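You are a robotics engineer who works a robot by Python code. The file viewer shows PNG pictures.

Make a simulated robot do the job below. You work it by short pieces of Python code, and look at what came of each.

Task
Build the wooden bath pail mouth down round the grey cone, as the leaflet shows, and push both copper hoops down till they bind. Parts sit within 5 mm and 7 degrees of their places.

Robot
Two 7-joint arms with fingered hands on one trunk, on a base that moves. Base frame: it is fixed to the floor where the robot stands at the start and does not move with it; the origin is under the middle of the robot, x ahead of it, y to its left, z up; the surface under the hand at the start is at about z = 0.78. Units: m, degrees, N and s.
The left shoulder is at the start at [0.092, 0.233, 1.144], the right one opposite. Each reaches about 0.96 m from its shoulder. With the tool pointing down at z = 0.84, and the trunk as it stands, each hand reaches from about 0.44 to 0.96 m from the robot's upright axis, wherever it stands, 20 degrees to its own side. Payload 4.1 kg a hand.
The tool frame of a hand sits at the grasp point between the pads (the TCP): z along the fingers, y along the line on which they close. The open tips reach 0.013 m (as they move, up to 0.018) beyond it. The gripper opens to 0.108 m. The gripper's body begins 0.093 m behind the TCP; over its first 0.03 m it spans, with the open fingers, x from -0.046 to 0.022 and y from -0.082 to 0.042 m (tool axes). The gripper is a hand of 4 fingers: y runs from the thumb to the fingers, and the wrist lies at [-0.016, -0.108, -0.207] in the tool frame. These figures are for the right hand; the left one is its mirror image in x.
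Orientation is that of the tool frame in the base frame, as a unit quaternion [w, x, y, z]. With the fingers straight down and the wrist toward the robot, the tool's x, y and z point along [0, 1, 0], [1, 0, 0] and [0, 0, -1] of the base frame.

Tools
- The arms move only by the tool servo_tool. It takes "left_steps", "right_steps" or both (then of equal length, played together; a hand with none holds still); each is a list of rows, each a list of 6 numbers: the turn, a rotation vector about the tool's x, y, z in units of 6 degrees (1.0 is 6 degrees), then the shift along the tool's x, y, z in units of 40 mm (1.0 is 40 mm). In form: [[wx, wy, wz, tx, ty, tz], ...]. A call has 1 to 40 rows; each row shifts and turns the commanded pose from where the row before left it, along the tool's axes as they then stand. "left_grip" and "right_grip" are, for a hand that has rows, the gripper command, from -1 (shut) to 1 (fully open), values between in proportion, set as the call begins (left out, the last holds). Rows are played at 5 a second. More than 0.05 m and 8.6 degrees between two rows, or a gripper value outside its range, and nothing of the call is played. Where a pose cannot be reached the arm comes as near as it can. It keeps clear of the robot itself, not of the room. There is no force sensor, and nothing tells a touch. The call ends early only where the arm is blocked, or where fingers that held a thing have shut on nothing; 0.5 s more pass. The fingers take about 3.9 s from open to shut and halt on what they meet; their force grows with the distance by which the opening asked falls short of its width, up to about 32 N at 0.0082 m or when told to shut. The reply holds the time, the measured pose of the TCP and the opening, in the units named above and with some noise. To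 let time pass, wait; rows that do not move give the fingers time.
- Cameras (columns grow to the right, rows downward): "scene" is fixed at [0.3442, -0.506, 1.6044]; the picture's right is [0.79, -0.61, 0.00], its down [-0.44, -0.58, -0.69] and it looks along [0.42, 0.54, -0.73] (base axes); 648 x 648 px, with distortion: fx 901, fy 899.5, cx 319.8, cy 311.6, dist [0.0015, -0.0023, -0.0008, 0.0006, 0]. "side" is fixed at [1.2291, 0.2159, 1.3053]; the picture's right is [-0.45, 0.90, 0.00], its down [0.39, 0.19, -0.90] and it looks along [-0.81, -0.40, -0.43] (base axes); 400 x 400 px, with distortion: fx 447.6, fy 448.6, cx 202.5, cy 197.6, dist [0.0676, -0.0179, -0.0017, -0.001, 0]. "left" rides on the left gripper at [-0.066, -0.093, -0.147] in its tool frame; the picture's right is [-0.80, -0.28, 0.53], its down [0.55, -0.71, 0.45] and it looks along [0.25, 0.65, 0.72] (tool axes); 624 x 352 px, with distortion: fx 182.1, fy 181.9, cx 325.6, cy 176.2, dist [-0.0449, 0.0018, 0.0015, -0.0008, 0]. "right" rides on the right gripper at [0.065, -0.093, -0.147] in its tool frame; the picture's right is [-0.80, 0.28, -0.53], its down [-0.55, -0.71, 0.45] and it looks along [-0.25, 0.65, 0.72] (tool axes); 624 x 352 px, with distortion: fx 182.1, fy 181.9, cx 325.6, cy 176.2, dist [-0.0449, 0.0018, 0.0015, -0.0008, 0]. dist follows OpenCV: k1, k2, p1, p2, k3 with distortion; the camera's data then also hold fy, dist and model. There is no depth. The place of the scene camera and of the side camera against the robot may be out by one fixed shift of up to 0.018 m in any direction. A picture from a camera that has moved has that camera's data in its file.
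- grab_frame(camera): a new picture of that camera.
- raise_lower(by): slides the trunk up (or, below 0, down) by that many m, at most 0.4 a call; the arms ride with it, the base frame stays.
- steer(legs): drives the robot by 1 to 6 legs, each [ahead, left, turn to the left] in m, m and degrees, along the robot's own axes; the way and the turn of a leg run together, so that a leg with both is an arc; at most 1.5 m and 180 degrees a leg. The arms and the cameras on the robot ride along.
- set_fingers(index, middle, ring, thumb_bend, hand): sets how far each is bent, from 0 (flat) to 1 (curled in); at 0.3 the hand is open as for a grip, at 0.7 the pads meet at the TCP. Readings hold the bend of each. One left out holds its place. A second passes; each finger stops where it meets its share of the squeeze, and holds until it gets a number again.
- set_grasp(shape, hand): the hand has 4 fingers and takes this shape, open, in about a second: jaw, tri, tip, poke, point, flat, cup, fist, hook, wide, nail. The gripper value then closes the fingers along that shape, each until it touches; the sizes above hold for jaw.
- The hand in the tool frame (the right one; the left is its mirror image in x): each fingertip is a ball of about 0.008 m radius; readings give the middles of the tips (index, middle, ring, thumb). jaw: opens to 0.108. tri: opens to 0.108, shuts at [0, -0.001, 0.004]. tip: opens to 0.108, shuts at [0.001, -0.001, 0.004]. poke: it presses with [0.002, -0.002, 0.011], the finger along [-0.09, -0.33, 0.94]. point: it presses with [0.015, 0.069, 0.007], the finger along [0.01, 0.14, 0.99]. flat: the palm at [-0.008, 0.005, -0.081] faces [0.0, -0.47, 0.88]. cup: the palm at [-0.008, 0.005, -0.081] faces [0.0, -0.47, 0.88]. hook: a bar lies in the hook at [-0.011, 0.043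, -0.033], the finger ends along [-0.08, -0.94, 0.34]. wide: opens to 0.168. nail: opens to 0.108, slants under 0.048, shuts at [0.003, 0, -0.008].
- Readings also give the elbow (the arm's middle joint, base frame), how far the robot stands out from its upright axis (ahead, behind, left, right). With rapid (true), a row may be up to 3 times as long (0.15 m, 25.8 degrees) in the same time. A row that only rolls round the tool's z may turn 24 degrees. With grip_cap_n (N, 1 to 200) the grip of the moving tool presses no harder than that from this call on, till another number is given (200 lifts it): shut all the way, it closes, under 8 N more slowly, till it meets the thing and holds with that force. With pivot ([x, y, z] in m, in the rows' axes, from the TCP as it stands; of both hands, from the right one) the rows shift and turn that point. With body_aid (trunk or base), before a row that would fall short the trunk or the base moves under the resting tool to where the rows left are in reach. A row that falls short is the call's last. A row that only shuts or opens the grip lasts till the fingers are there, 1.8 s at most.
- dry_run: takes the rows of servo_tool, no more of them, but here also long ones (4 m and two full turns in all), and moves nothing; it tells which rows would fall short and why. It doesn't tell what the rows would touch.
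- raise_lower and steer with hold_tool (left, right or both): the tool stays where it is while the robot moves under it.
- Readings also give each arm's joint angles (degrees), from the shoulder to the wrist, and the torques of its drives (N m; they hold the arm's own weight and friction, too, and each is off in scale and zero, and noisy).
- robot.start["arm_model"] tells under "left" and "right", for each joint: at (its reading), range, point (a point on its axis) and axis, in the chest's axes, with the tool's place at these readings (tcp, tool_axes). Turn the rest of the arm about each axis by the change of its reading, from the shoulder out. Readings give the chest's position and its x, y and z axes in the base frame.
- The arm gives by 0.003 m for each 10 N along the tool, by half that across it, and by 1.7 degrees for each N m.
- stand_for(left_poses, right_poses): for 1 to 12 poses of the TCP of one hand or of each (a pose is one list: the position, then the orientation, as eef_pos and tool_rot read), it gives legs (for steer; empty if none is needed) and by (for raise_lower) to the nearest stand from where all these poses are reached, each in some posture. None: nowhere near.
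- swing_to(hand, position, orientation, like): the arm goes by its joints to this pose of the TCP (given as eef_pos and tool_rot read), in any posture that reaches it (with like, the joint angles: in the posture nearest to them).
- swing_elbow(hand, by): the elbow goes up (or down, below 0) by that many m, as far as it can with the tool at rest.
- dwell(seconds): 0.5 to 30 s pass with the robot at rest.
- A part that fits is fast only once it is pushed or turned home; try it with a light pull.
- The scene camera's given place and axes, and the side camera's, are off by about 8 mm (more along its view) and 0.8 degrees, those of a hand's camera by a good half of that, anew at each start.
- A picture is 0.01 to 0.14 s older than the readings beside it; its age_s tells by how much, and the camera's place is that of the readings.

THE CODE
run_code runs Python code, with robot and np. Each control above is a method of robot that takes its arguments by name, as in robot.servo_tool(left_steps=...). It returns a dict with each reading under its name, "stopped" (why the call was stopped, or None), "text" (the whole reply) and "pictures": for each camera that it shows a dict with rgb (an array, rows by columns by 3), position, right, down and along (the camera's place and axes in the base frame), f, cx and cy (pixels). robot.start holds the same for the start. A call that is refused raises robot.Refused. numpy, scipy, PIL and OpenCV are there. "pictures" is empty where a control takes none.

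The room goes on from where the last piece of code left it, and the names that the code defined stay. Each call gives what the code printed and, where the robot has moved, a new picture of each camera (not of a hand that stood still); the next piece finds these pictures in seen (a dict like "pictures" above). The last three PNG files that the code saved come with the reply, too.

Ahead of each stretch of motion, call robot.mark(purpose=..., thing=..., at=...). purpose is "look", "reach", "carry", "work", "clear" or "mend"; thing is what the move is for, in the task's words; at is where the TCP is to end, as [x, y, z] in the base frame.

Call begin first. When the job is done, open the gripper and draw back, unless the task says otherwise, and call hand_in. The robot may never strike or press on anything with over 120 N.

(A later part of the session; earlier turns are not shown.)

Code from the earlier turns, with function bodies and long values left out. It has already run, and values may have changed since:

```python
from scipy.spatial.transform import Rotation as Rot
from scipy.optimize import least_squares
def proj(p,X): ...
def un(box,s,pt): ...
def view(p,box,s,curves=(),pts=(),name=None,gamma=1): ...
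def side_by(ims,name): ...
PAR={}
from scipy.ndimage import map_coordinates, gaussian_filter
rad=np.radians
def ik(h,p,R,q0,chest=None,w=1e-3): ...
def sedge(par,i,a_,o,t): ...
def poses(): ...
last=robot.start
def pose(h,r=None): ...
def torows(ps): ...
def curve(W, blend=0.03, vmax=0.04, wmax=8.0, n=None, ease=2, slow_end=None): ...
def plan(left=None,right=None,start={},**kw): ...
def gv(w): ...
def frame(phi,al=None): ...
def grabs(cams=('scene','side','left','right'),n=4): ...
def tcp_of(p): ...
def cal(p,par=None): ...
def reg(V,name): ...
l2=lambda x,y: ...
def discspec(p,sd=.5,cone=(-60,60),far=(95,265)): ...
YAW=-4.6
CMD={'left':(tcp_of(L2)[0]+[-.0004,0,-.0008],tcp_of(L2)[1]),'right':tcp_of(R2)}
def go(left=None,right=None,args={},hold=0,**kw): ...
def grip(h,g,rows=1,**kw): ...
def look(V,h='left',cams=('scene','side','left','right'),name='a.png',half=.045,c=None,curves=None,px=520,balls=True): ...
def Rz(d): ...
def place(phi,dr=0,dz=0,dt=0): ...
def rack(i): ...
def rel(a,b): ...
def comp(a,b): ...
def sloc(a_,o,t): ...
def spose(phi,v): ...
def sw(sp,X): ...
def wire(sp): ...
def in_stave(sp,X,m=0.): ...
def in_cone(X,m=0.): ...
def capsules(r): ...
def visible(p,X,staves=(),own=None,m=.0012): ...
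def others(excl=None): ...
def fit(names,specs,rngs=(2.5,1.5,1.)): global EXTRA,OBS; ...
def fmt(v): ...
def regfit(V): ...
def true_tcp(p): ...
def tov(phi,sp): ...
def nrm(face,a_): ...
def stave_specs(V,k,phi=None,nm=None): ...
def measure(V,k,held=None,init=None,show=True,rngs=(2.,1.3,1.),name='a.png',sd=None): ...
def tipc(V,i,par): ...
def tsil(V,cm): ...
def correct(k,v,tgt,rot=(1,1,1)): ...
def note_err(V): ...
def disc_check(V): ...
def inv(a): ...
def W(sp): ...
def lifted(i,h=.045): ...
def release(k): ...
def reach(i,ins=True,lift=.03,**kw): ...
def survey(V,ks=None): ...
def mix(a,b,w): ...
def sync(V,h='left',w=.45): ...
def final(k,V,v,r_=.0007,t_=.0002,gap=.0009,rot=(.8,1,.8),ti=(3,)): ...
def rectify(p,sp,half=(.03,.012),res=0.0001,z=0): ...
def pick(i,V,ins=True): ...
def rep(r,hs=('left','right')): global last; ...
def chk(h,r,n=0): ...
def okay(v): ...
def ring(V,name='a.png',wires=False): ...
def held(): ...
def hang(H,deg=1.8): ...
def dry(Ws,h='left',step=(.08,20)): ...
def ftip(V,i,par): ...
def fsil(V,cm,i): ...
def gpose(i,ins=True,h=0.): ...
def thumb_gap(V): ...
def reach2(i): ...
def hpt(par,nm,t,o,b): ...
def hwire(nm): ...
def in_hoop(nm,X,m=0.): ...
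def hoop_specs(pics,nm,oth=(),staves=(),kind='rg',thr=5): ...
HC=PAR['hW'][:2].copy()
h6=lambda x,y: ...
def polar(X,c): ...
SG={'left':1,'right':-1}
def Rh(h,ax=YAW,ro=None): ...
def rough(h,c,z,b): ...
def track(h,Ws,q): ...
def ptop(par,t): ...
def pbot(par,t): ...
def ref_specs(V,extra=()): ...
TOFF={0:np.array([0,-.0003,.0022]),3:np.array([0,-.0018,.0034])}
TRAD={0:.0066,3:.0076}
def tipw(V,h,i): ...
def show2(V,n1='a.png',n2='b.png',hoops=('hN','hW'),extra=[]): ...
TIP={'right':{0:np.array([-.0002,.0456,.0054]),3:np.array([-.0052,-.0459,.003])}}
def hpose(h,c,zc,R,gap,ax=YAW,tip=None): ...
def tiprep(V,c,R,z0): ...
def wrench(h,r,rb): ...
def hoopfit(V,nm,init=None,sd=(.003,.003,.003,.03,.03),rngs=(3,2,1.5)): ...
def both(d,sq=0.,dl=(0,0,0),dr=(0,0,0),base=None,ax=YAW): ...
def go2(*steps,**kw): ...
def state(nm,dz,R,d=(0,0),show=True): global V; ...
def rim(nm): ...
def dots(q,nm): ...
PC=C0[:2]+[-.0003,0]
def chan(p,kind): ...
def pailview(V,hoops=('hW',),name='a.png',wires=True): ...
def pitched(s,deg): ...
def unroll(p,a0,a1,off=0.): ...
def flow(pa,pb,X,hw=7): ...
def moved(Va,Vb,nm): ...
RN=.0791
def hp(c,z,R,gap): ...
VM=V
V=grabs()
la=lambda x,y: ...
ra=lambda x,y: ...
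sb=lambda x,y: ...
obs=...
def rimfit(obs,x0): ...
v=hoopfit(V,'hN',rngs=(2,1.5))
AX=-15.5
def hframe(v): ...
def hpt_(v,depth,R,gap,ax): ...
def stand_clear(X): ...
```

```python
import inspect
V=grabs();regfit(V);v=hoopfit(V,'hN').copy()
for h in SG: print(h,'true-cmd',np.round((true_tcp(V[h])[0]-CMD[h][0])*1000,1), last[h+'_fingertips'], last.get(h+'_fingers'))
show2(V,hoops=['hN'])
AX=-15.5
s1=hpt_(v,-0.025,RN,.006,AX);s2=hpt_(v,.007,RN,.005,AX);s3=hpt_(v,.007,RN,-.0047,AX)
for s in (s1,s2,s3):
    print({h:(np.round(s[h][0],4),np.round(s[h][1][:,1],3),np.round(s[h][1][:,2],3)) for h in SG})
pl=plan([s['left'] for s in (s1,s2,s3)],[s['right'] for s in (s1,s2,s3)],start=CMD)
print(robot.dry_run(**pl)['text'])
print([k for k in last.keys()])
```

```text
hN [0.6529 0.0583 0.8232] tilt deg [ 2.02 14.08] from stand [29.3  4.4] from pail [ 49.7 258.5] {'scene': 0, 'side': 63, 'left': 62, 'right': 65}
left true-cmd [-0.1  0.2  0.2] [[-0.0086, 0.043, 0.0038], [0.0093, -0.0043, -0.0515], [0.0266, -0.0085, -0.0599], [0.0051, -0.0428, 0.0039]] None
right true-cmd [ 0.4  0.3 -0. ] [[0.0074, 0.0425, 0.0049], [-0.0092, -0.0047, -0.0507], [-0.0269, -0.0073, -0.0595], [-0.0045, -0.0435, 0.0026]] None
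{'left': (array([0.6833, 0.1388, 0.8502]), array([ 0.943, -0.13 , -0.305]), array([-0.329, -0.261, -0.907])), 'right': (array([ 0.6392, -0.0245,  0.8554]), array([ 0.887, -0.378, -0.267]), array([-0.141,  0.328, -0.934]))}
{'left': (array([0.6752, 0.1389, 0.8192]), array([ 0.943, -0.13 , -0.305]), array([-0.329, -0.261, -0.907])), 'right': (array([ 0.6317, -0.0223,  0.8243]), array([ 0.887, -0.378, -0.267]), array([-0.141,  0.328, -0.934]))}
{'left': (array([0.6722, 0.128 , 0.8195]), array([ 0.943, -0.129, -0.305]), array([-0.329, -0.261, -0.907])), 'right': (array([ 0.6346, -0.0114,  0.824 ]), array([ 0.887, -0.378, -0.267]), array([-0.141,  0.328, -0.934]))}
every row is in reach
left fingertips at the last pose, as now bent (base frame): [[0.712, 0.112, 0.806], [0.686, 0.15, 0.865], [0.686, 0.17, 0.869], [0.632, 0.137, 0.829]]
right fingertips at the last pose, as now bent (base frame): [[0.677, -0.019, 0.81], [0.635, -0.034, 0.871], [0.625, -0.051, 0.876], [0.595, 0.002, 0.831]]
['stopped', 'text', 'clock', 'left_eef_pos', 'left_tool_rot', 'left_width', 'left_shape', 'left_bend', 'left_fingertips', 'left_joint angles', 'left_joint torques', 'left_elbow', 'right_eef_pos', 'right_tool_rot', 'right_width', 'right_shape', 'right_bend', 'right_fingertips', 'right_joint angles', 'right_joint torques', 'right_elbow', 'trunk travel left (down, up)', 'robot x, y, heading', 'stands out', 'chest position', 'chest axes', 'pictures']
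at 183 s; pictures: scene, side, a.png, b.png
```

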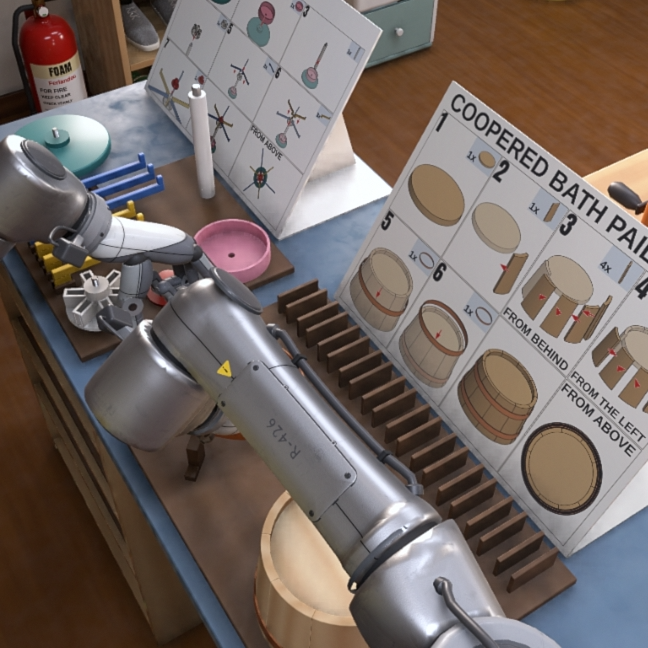

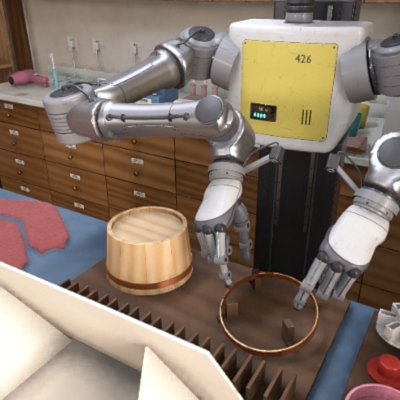

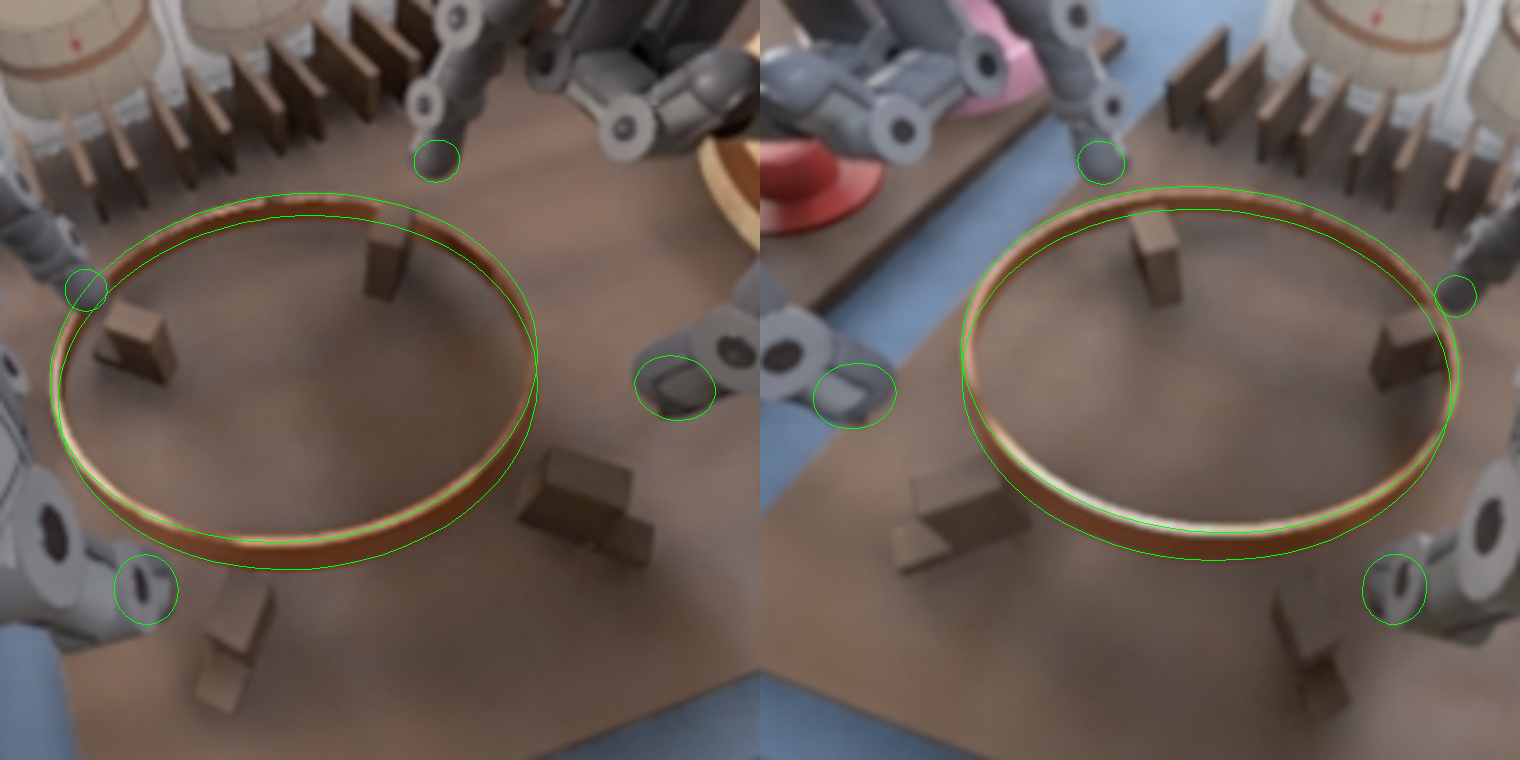

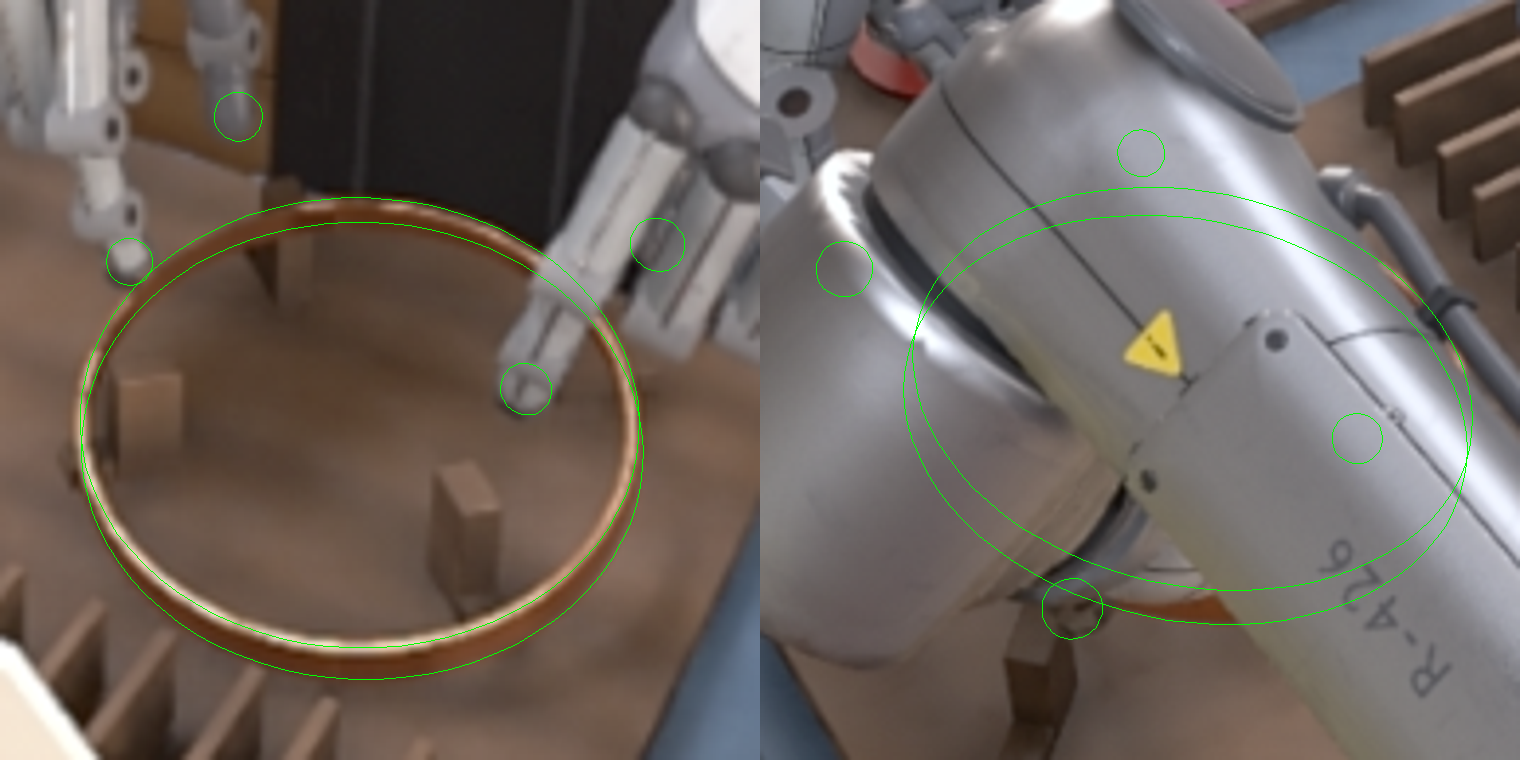

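```python
def tips_of(s): return {(h,i):s[h][0]+s[h][1]@(TIP[h][i]+TOFF[i]) for h in SG for i in (0,3)}
for ax in (-18,-15.5,-13,-10):
  for dep,gap in ((.007,.005),(.007,.002),(.007,-.001)):
    s=hpt_(v,dep,RN,gap,ax)
    print(ax,dep,gap,{k:round((stand_clear(X)-TRAD[k[1]])*1000,1) for k,X in tips_of(s).items()})
G={h:rel(hframe(v),s3[h]) for h in SG}
def held(c,z,tilt=(0,0),yaw=0.,G_=None):
    F=(np.array([c[0],c[1],z]),Rot.from_rotvec([tilt[0],tilt[1],0]).as_matrix()@Rz(yaw))
    return {h:comp(F,(G_ or G)[h]) for h in SG}
for yaw in (0,11,):
    seq=[s1,s2,s3,held(v[:2],.86,v[3:]*.5),held(v[:2],.92),held(PC,.92,yaw=yaw),held(PC,.86,yaw=yaw)]
    pl=plan([s['left'] for s in seq],[s['right'] for s in seq],start=CMD)
    print(yaw,len(pl['left_steps']),robot.dry_run(**pl)['text'])
    for h in SG: print(h,'cam',np.round(seq[-1][h][0]+seq[-1][h][1]@[-SG[h]*.066,-.093,-.147],3),'wrist',np.round(seq[-1][h][0]+seq[-1][h][1]@[SG[h]*.016,-.108,-.207],3))
```

```text
-18 0.007 0.005 {('left', 0): np.float64(4.3), ('left', 3): np.float64(24.7), ('right', 0): np.float64(10.9), ('right', 3): np.float64(6.5)}
-18 0.007 0.002 {('left', 0): np.float64(4.5), ('left', 3): np.float64(24.8), ('right', 0): np.float64(8.3), ('right', 3): np.float64(4.7)}
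-18 0.007 -0.001 {('left', 0): np.float64(4.6), ('left', 3): np.float64(25.0), ('right', 0): np.float64(5.6), ('right', 3): np.float64(2.8)}
-15.5 0.007 0.005 {('left', 0): np.float64(5.1), ('left', 3): np.float64(25.6), ('right', 0): np.float64(7.5), ('right', 3): np.float64(10.3)}
-15.5 0.007 0.002 {('left', 0): np.float64(5.2), ('left', 3): np.float64(25.7), ('right', 0): np.float64(5.1), ('right', 3): np.float64(8.3)}
-15.5 0.007 -0.001 {('left', 0): np.float64(5.3), ('left', 3): np.float64(25.8), ('right', 0): np.float64(3.1), ('right', 3): np.float64(6.4)}
-13 0.007 0.005 {('left', 0): np.float64(5.9), ('left', 3): np.float64(26.5), ('right', 0): np.float64(4.3), ('right', 3): np.float64(14.1)}
-13 0.007 0.002 {('left', 0): np.float64(6.0), ('left', 3): np.float64(26.6), ('right', 0): np.float64(2.1), ('right', 3): np.float64(12.1)}
-13 0.007 -0.001 {('left', 0): np.float64(6.0), ('left', 3): np.float64(26.7), ('right', 0): np.float64(0.7), ('right', 3): np.float64(10.0)}
-10 0.007 0.005 {('left', 0): np.float64(6.9), ('left', 3): np.float64(27.6), ('right', 0): np.float64(1.3), ('right', 3): np.float64(18.8)}
-10 0.007 0.002 {('left', 0): np.float64(6.9), ('left', 3): np.float64(27.6), ('right', 0): np.float64(-0.5), ('right', 3): np.float64(16.6)}
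-10 0.007 -0.001 {('left', 0): np.float64(6.8), ('left', 3): np.float64(27.6), ('right', 0): np.float64(-0.8), ('right', 3): np.float64(14.4)}
0 16 every row is in reach
left fingertips at the last pose, as now bent (base frame): [[0.665, -0.147, 0.855], [0.625, -0.108, 0.905], [0.624, -0.087, 0.908], [0.581, -0.122, 0.857]]
right fingertips at the last pose, as now bent (base frame): [[0.629, -0.278, 0.855], [0.574, -0.291, 0.905], [0.563, -0.308, 0.908], [0.545, -0.257, 0.856]]
left cam [ 0.538 -0.137  1.024] wrist [ 0.538 -0.04   1.057]
right cam [ 0.51  -0.22   1.022] wrist [ 0.46  -0.304  1.054]
11 16 every row is in reach
left fingertips at the last pose, as now bent (base frame): [[0.653, -0.137, 0.855], [0.607, -0.105, 0.905], [0.603, -0.086, 0.908], [0.567, -0.128, 0.857]]
right fingertips at the last pose, as now bent (base frame): [[0.644, -0.272, 0.855], [0.592, -0.295, 0.905], [0.584, -0.314, 0.908], [0.557, -0.267, 0.856]]
left cam [ 0.527 -0.151  1.024] wrist [ 0.509 -0.055  1.057]
right cam [ 0.515 -0.237  1.022] wrist [ 0.482 -0.329  1.054]
at 183 s; pictures: scene, side
```

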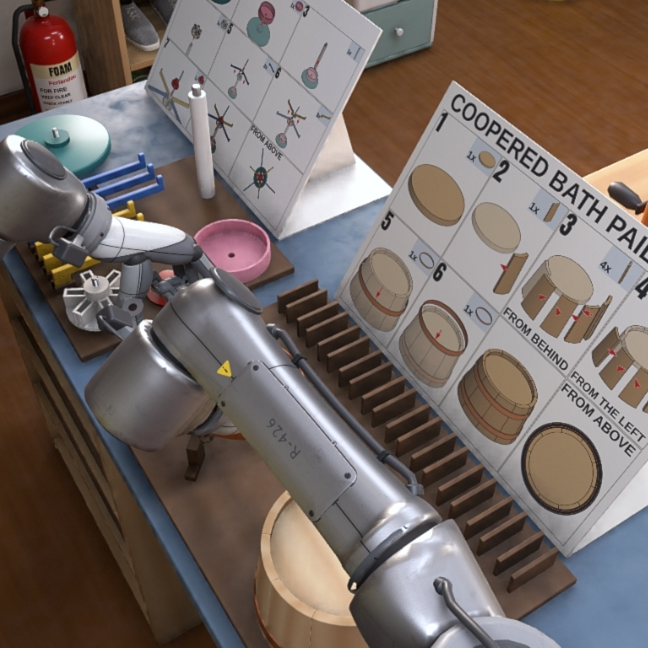

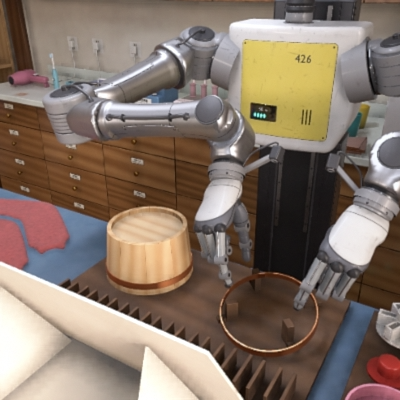

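```python
AX=-16.2
s1=hpt_(v,-0.022,RN,.007,AX);s2=hpt_(v,.007,RN,.005,AX)
robot.mark(purpose='mend',thing='narrow copper hoop',at=[float(x) for x in s2['left'][0]])
Vh=V
r=go2(s1,s2,vmax=.02,blend=.012,slow_end=.005)
print(r['stopped'],r['left_fingertips'][::3],r['right_fingertips'][::3])
def tiprep2(V,v):
    F=hframe(v)
    for h in SG:
        out=[]
        for i in (0,3):
            X=tipw(V,h,i);B=F[1].T@(X-F[0])
            out.append('gap %.1f ang %.1f dz %.1f clr %.1f'%((np.hypot(*B[:2])-RN-TRAD[i])*1000,np.degrees(np.arctan2(B[1],B[0])),B[2]*1000,(stand_clear(X)-TRAD[i])*1000))
        tp=true_tcp(V[h])
        print(h,'true-cmd',np.round((tp[0]-CMD[h][0])*1000,1),np.round(np.degrees(Rot.from_matrix(tp[1]@CMD[h][1].T).as_rotvec()),1),out)
V=grabs();regfit(V);v2=hoopfit(V,'hN').copy();tiprep2(V,v2);show2(V,hoops=['hN'])
```

```text
left [0.6783, 0.138, 0.8212] w 0.0719 tipy [0.043, -0.0043, -0.0085, -0.0428] q [92, 68, -115, 116, 73, -30, 75] t 184.9
right [0.6331, -0.0205, 0.8245] w 0.0722 tipy [0.0425, -0.0047, -0.0073, -0.0435] q [69, 29, -63, 100, -129, 91, -72] t 184.9
   left rows 9 err mm [ 2.2 -0.6  2.3] deg [-0.1 -0.2 -0.1]
   right rows 9 err mm [ 2.4  1.5 -0.1] deg [-0.1 -0.  -0. ]
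None [[-0.0086, 0.043, 0.0038], [0.0051, -0.0428, 0.0039]] [[0.0074, 0.0425, 0.0049], [-0.0045, -0.0435, 0.0026]]
hN [0.6529 0.0582 0.8231] tilt deg [ 1.9  14.16] from stand [29.3  4.2] from pail [ 49.6 258.4] {'scene': 0, 'side': 56, 'left': 62, 'right': 56}
left true-cmd [ 0.4 -0.7  1.1] [-0.1 -0.1 -0.1] ['gap 4.7 ang 44.6 dz -5.4 clr 6.1', 'gap 4.6 ang 102.8 dz -5.6 clr 26.4']
right true-cmd [ 0.7  0.8 -0.5] [-0.   0.1 -0. ] ['gap 4.3 ang -76.6 dz -7.5 clr 7.3', 'gap 3.7 ang -135.2 dz -7.5 clr 9.0']
at 185 s; pictures: scene, right, left, side, a.png, b.png
```

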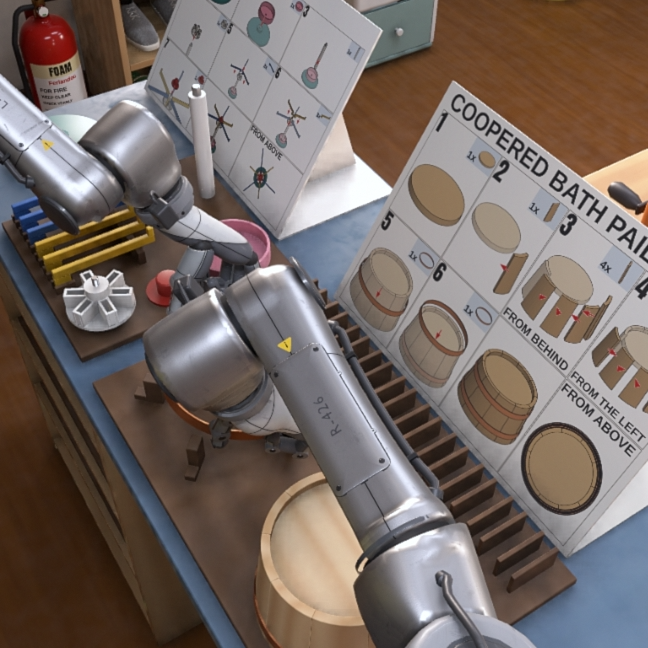

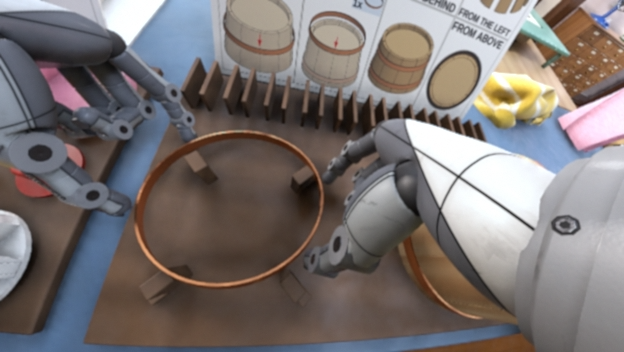

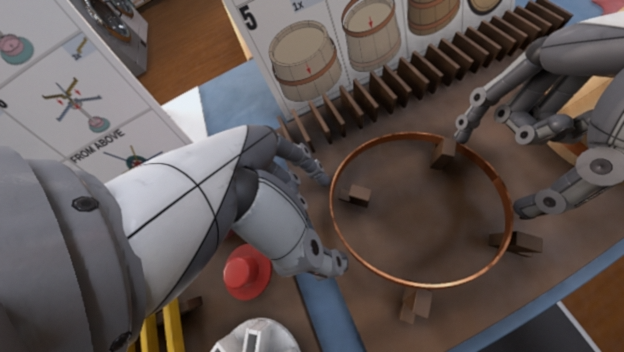

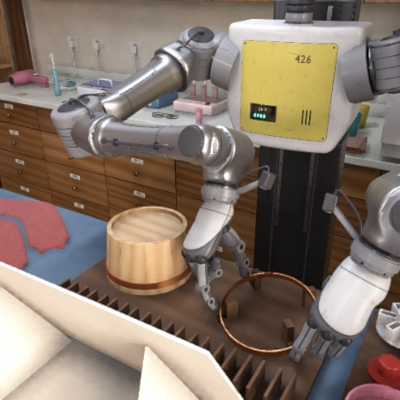

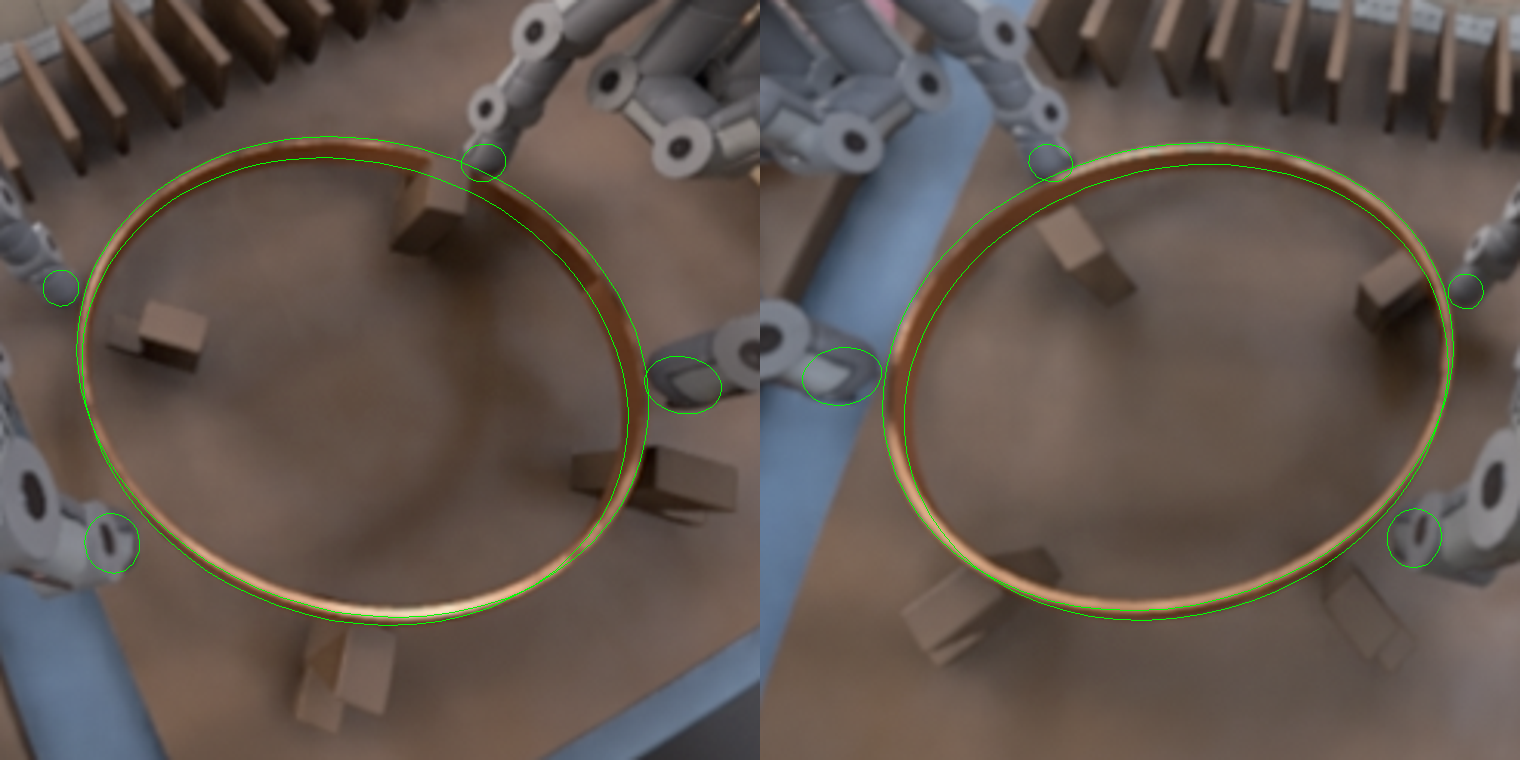

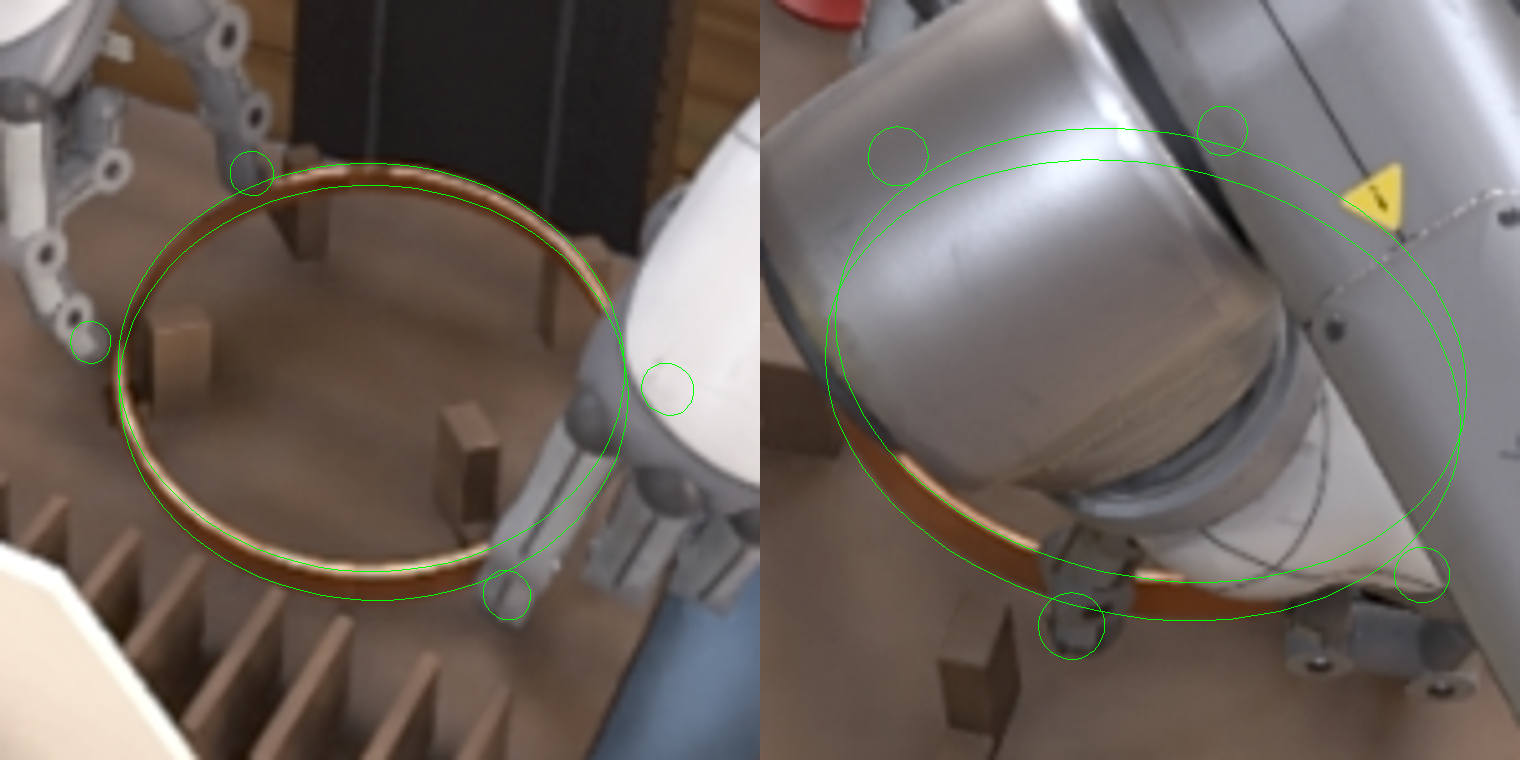

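```python
v=(v+v2)/2
for h in SG: sync(V,h,.7)
rb=last;V_pre=V
s3=hpt_(v,.0068,RN,-.0047,AX)
robot.mark(purpose='mend',thing='narrow copper hoop',at=[float(x) for x in s3['left'][0]])
r=go2(s3,vmax=.003,hold=1)
print(r['stopped'],r['left_fingertips'][::3],r['right_fingertips'][::3],[wrench(h,last,rb) for h in SG])
V=grabs();regfit(V);v3=hoopfit(V,'hN').copy();tiprep2(V,v3);show2(V,hoops=['hN'])
```

```text
left [0.6753, 0.1316, 0.8207] w 0.0727 tipy [0.043, -0.0043, -0.0085, -0.0439] q [91, 67, -114, 117, 70, -31, 78] t 186.7
right [0.6331, -0.0152, 0.8242] w 0.0731 tipy [0.043, -0.0047, -0.0073, -0.0447] q [70, 28, -63, 99, -129, 91, -71] t 186.7
   left rows 7 err mm [2.3 4.  1.3] deg [ 0.2 -0.3  0.1]
   right rows 7 err mm [-0.7 -3.9 -0.2] deg [-0.2 -0.  -0.3]
None [[-0.0086, 0.043, 0.0038], [0.005, -0.0439, 0.0019]] [[0.0094, 0.043, 0.0038], [-0.0056, -0.0447, 0.0038]] [array([ -1. , -10.3,  -0.1]), array([2.3, 9.4, 1.1])]
hN [0.6536 0.0583 0.824 ] tilt deg [ 1.5  14.29] from stand [30.   4.4] from pail [ 50.3 258.5] {'scene': 0, 'side': 54, 'left': 58, 'right': 58}
left true-cmd [1.5 3.2 1. ] [ 0.2 -0.3  0.1] ['gap -1.8 ang 42.4 dz -5.9 clr 6.4', 'gap -1.1 ang 106.0 dz -4.2 clr 28.8']
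right true-cmd [-1.1 -3.3 -0. ] [-0.2  0.1 -0.3] ['gap -2.5 ang -74.1 dz -6.9 clr 3.4', 'gap -0.5 ang -138.5 dz -10.0 clr 3.6']
at 187 s; pictures: scene, right, left, side, a.png, b.png
```

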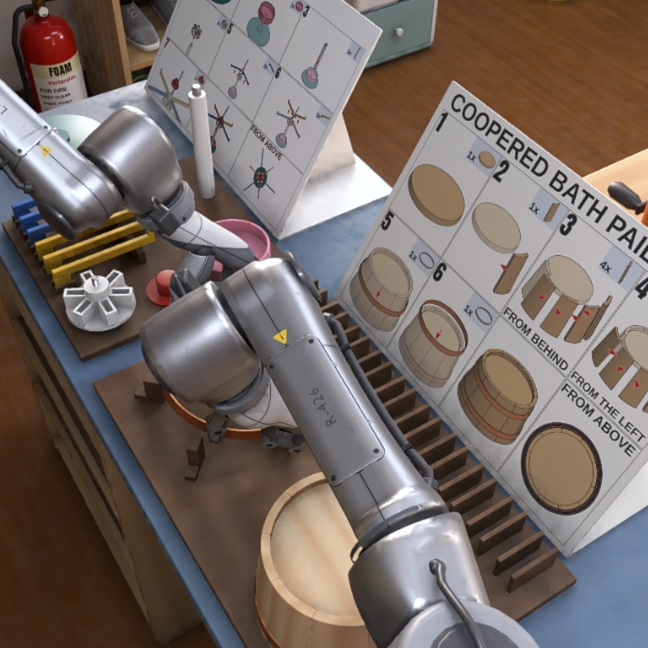

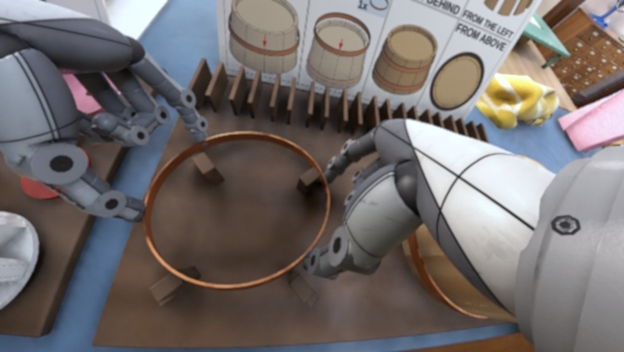

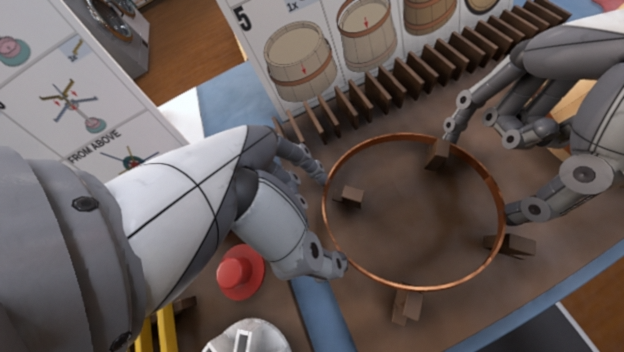

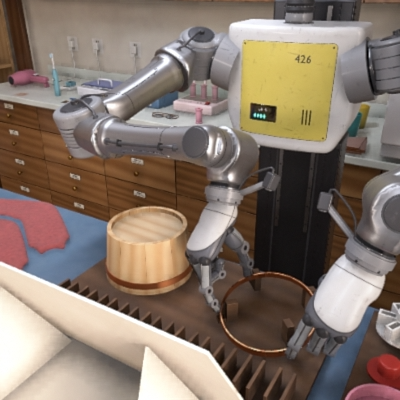

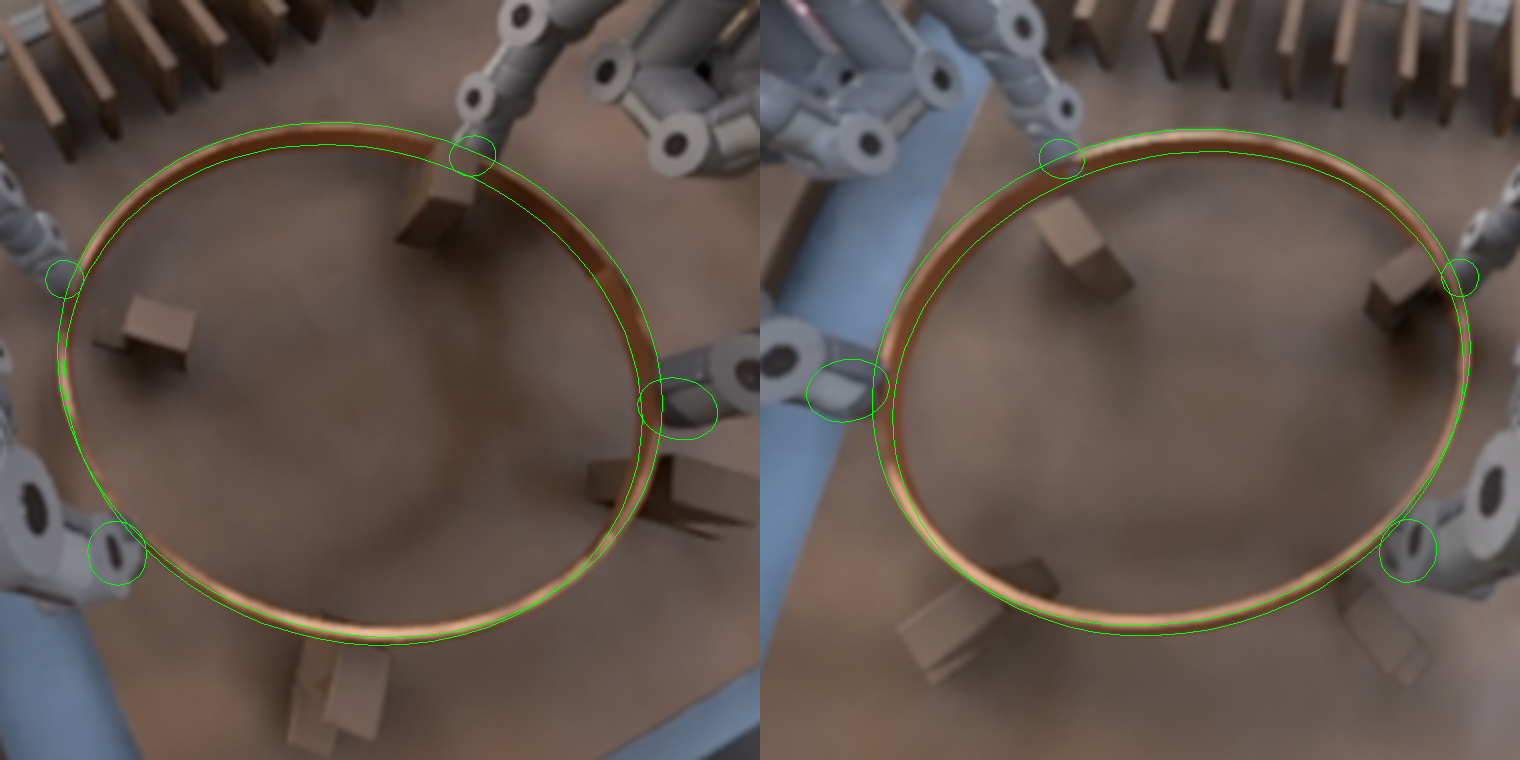

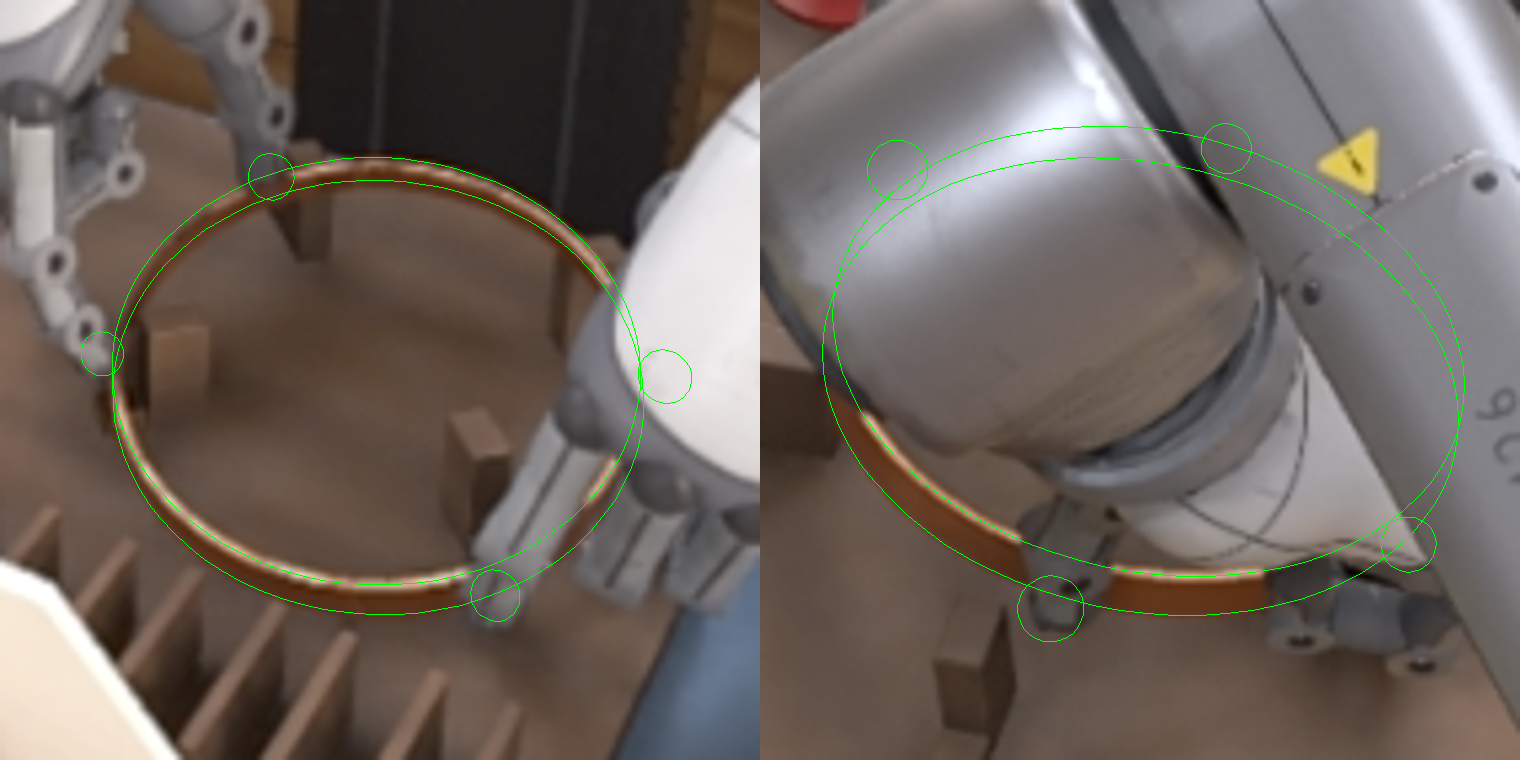

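```python
G={h:rel(hframe(v3),CMD[h]) for h in SG}
s=both([.001,-.001,.008],ax=AX)
robot.mark(purpose='carry',thing='narrow copper hoop',at=[float(x) for x in s['left'][0]])
r=go2(s,vmax=.003,hold=1)
print(r['stopped'],r['left_fingertips'][::3],r['right_fingertips'][::3],[wrench(h,last,rb) for h in SG])
PAR['hN']=v3+[.001,-.001,.008,0,0]
V=grabs();regfit(V);v4=hoopfit(V,'hN').copy();tiprep2(V,v4);show2(V,hoops=['hN'])
```

```text
left [0.6765, 0.1306, 0.8269] w 0.0727 tipy [0.0433, -0.0043, -0.0085, -0.0439] q [92, 68, -114, 117, 71, -32, 77] t 188.0
right [0.6364, -0.0148, 0.8329] w 0.0731 tipy [0.043, -0.0047, -0.0073, -0.0447] q [70, 28, -63, 99, -128, 92, -72] t 188.0
   left rows 6 err mm [ 2.5  4.  -0.5] deg [ 0.1 -0.4  0.3]
   right rows 6 err mm [ 1.6 -2.5  0.5] deg [-0.3  0.1 -0.3]
None [[-0.0097, 0.0433, 0.0049], [0.005, -0.0439, 0.0019]] [[0.0094, 0.043, 0.0038], [-0.0056, -0.0447, 0.0038]] [array([ -0.6, -11.3,  -1.5]), array([2.7, 9.2, 1.3])]
hN [0.6553 0.0576 0.831 ] tilt deg [ 1.71 14.16] from stand [31.7  3.6] from pail [ 52.  257.8] {'scene': 0, 'side': 54, 'left': 46, 'right': 56}
left true-cmd [ 2.8  3.8 -1.2] [ 0.1 -0.4  0.3] ['gap -1.7 ang 41.4 dz -7.8 clr 11.6', 'gap -1.1 ang 105.4 dz -5.6 clr 34.5']
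right true-cmd [-0.3 -3.  -0.2] [-0.3  0.2 -0.3] ['gap -2.6 ang -74.2 dz -5.9 clr 4.6', 'gap -0.4 ang -138.7 dz -8.8 clr 7.8']
at 188 s; pictures: scene, right, left, side, a.png, b.png
```

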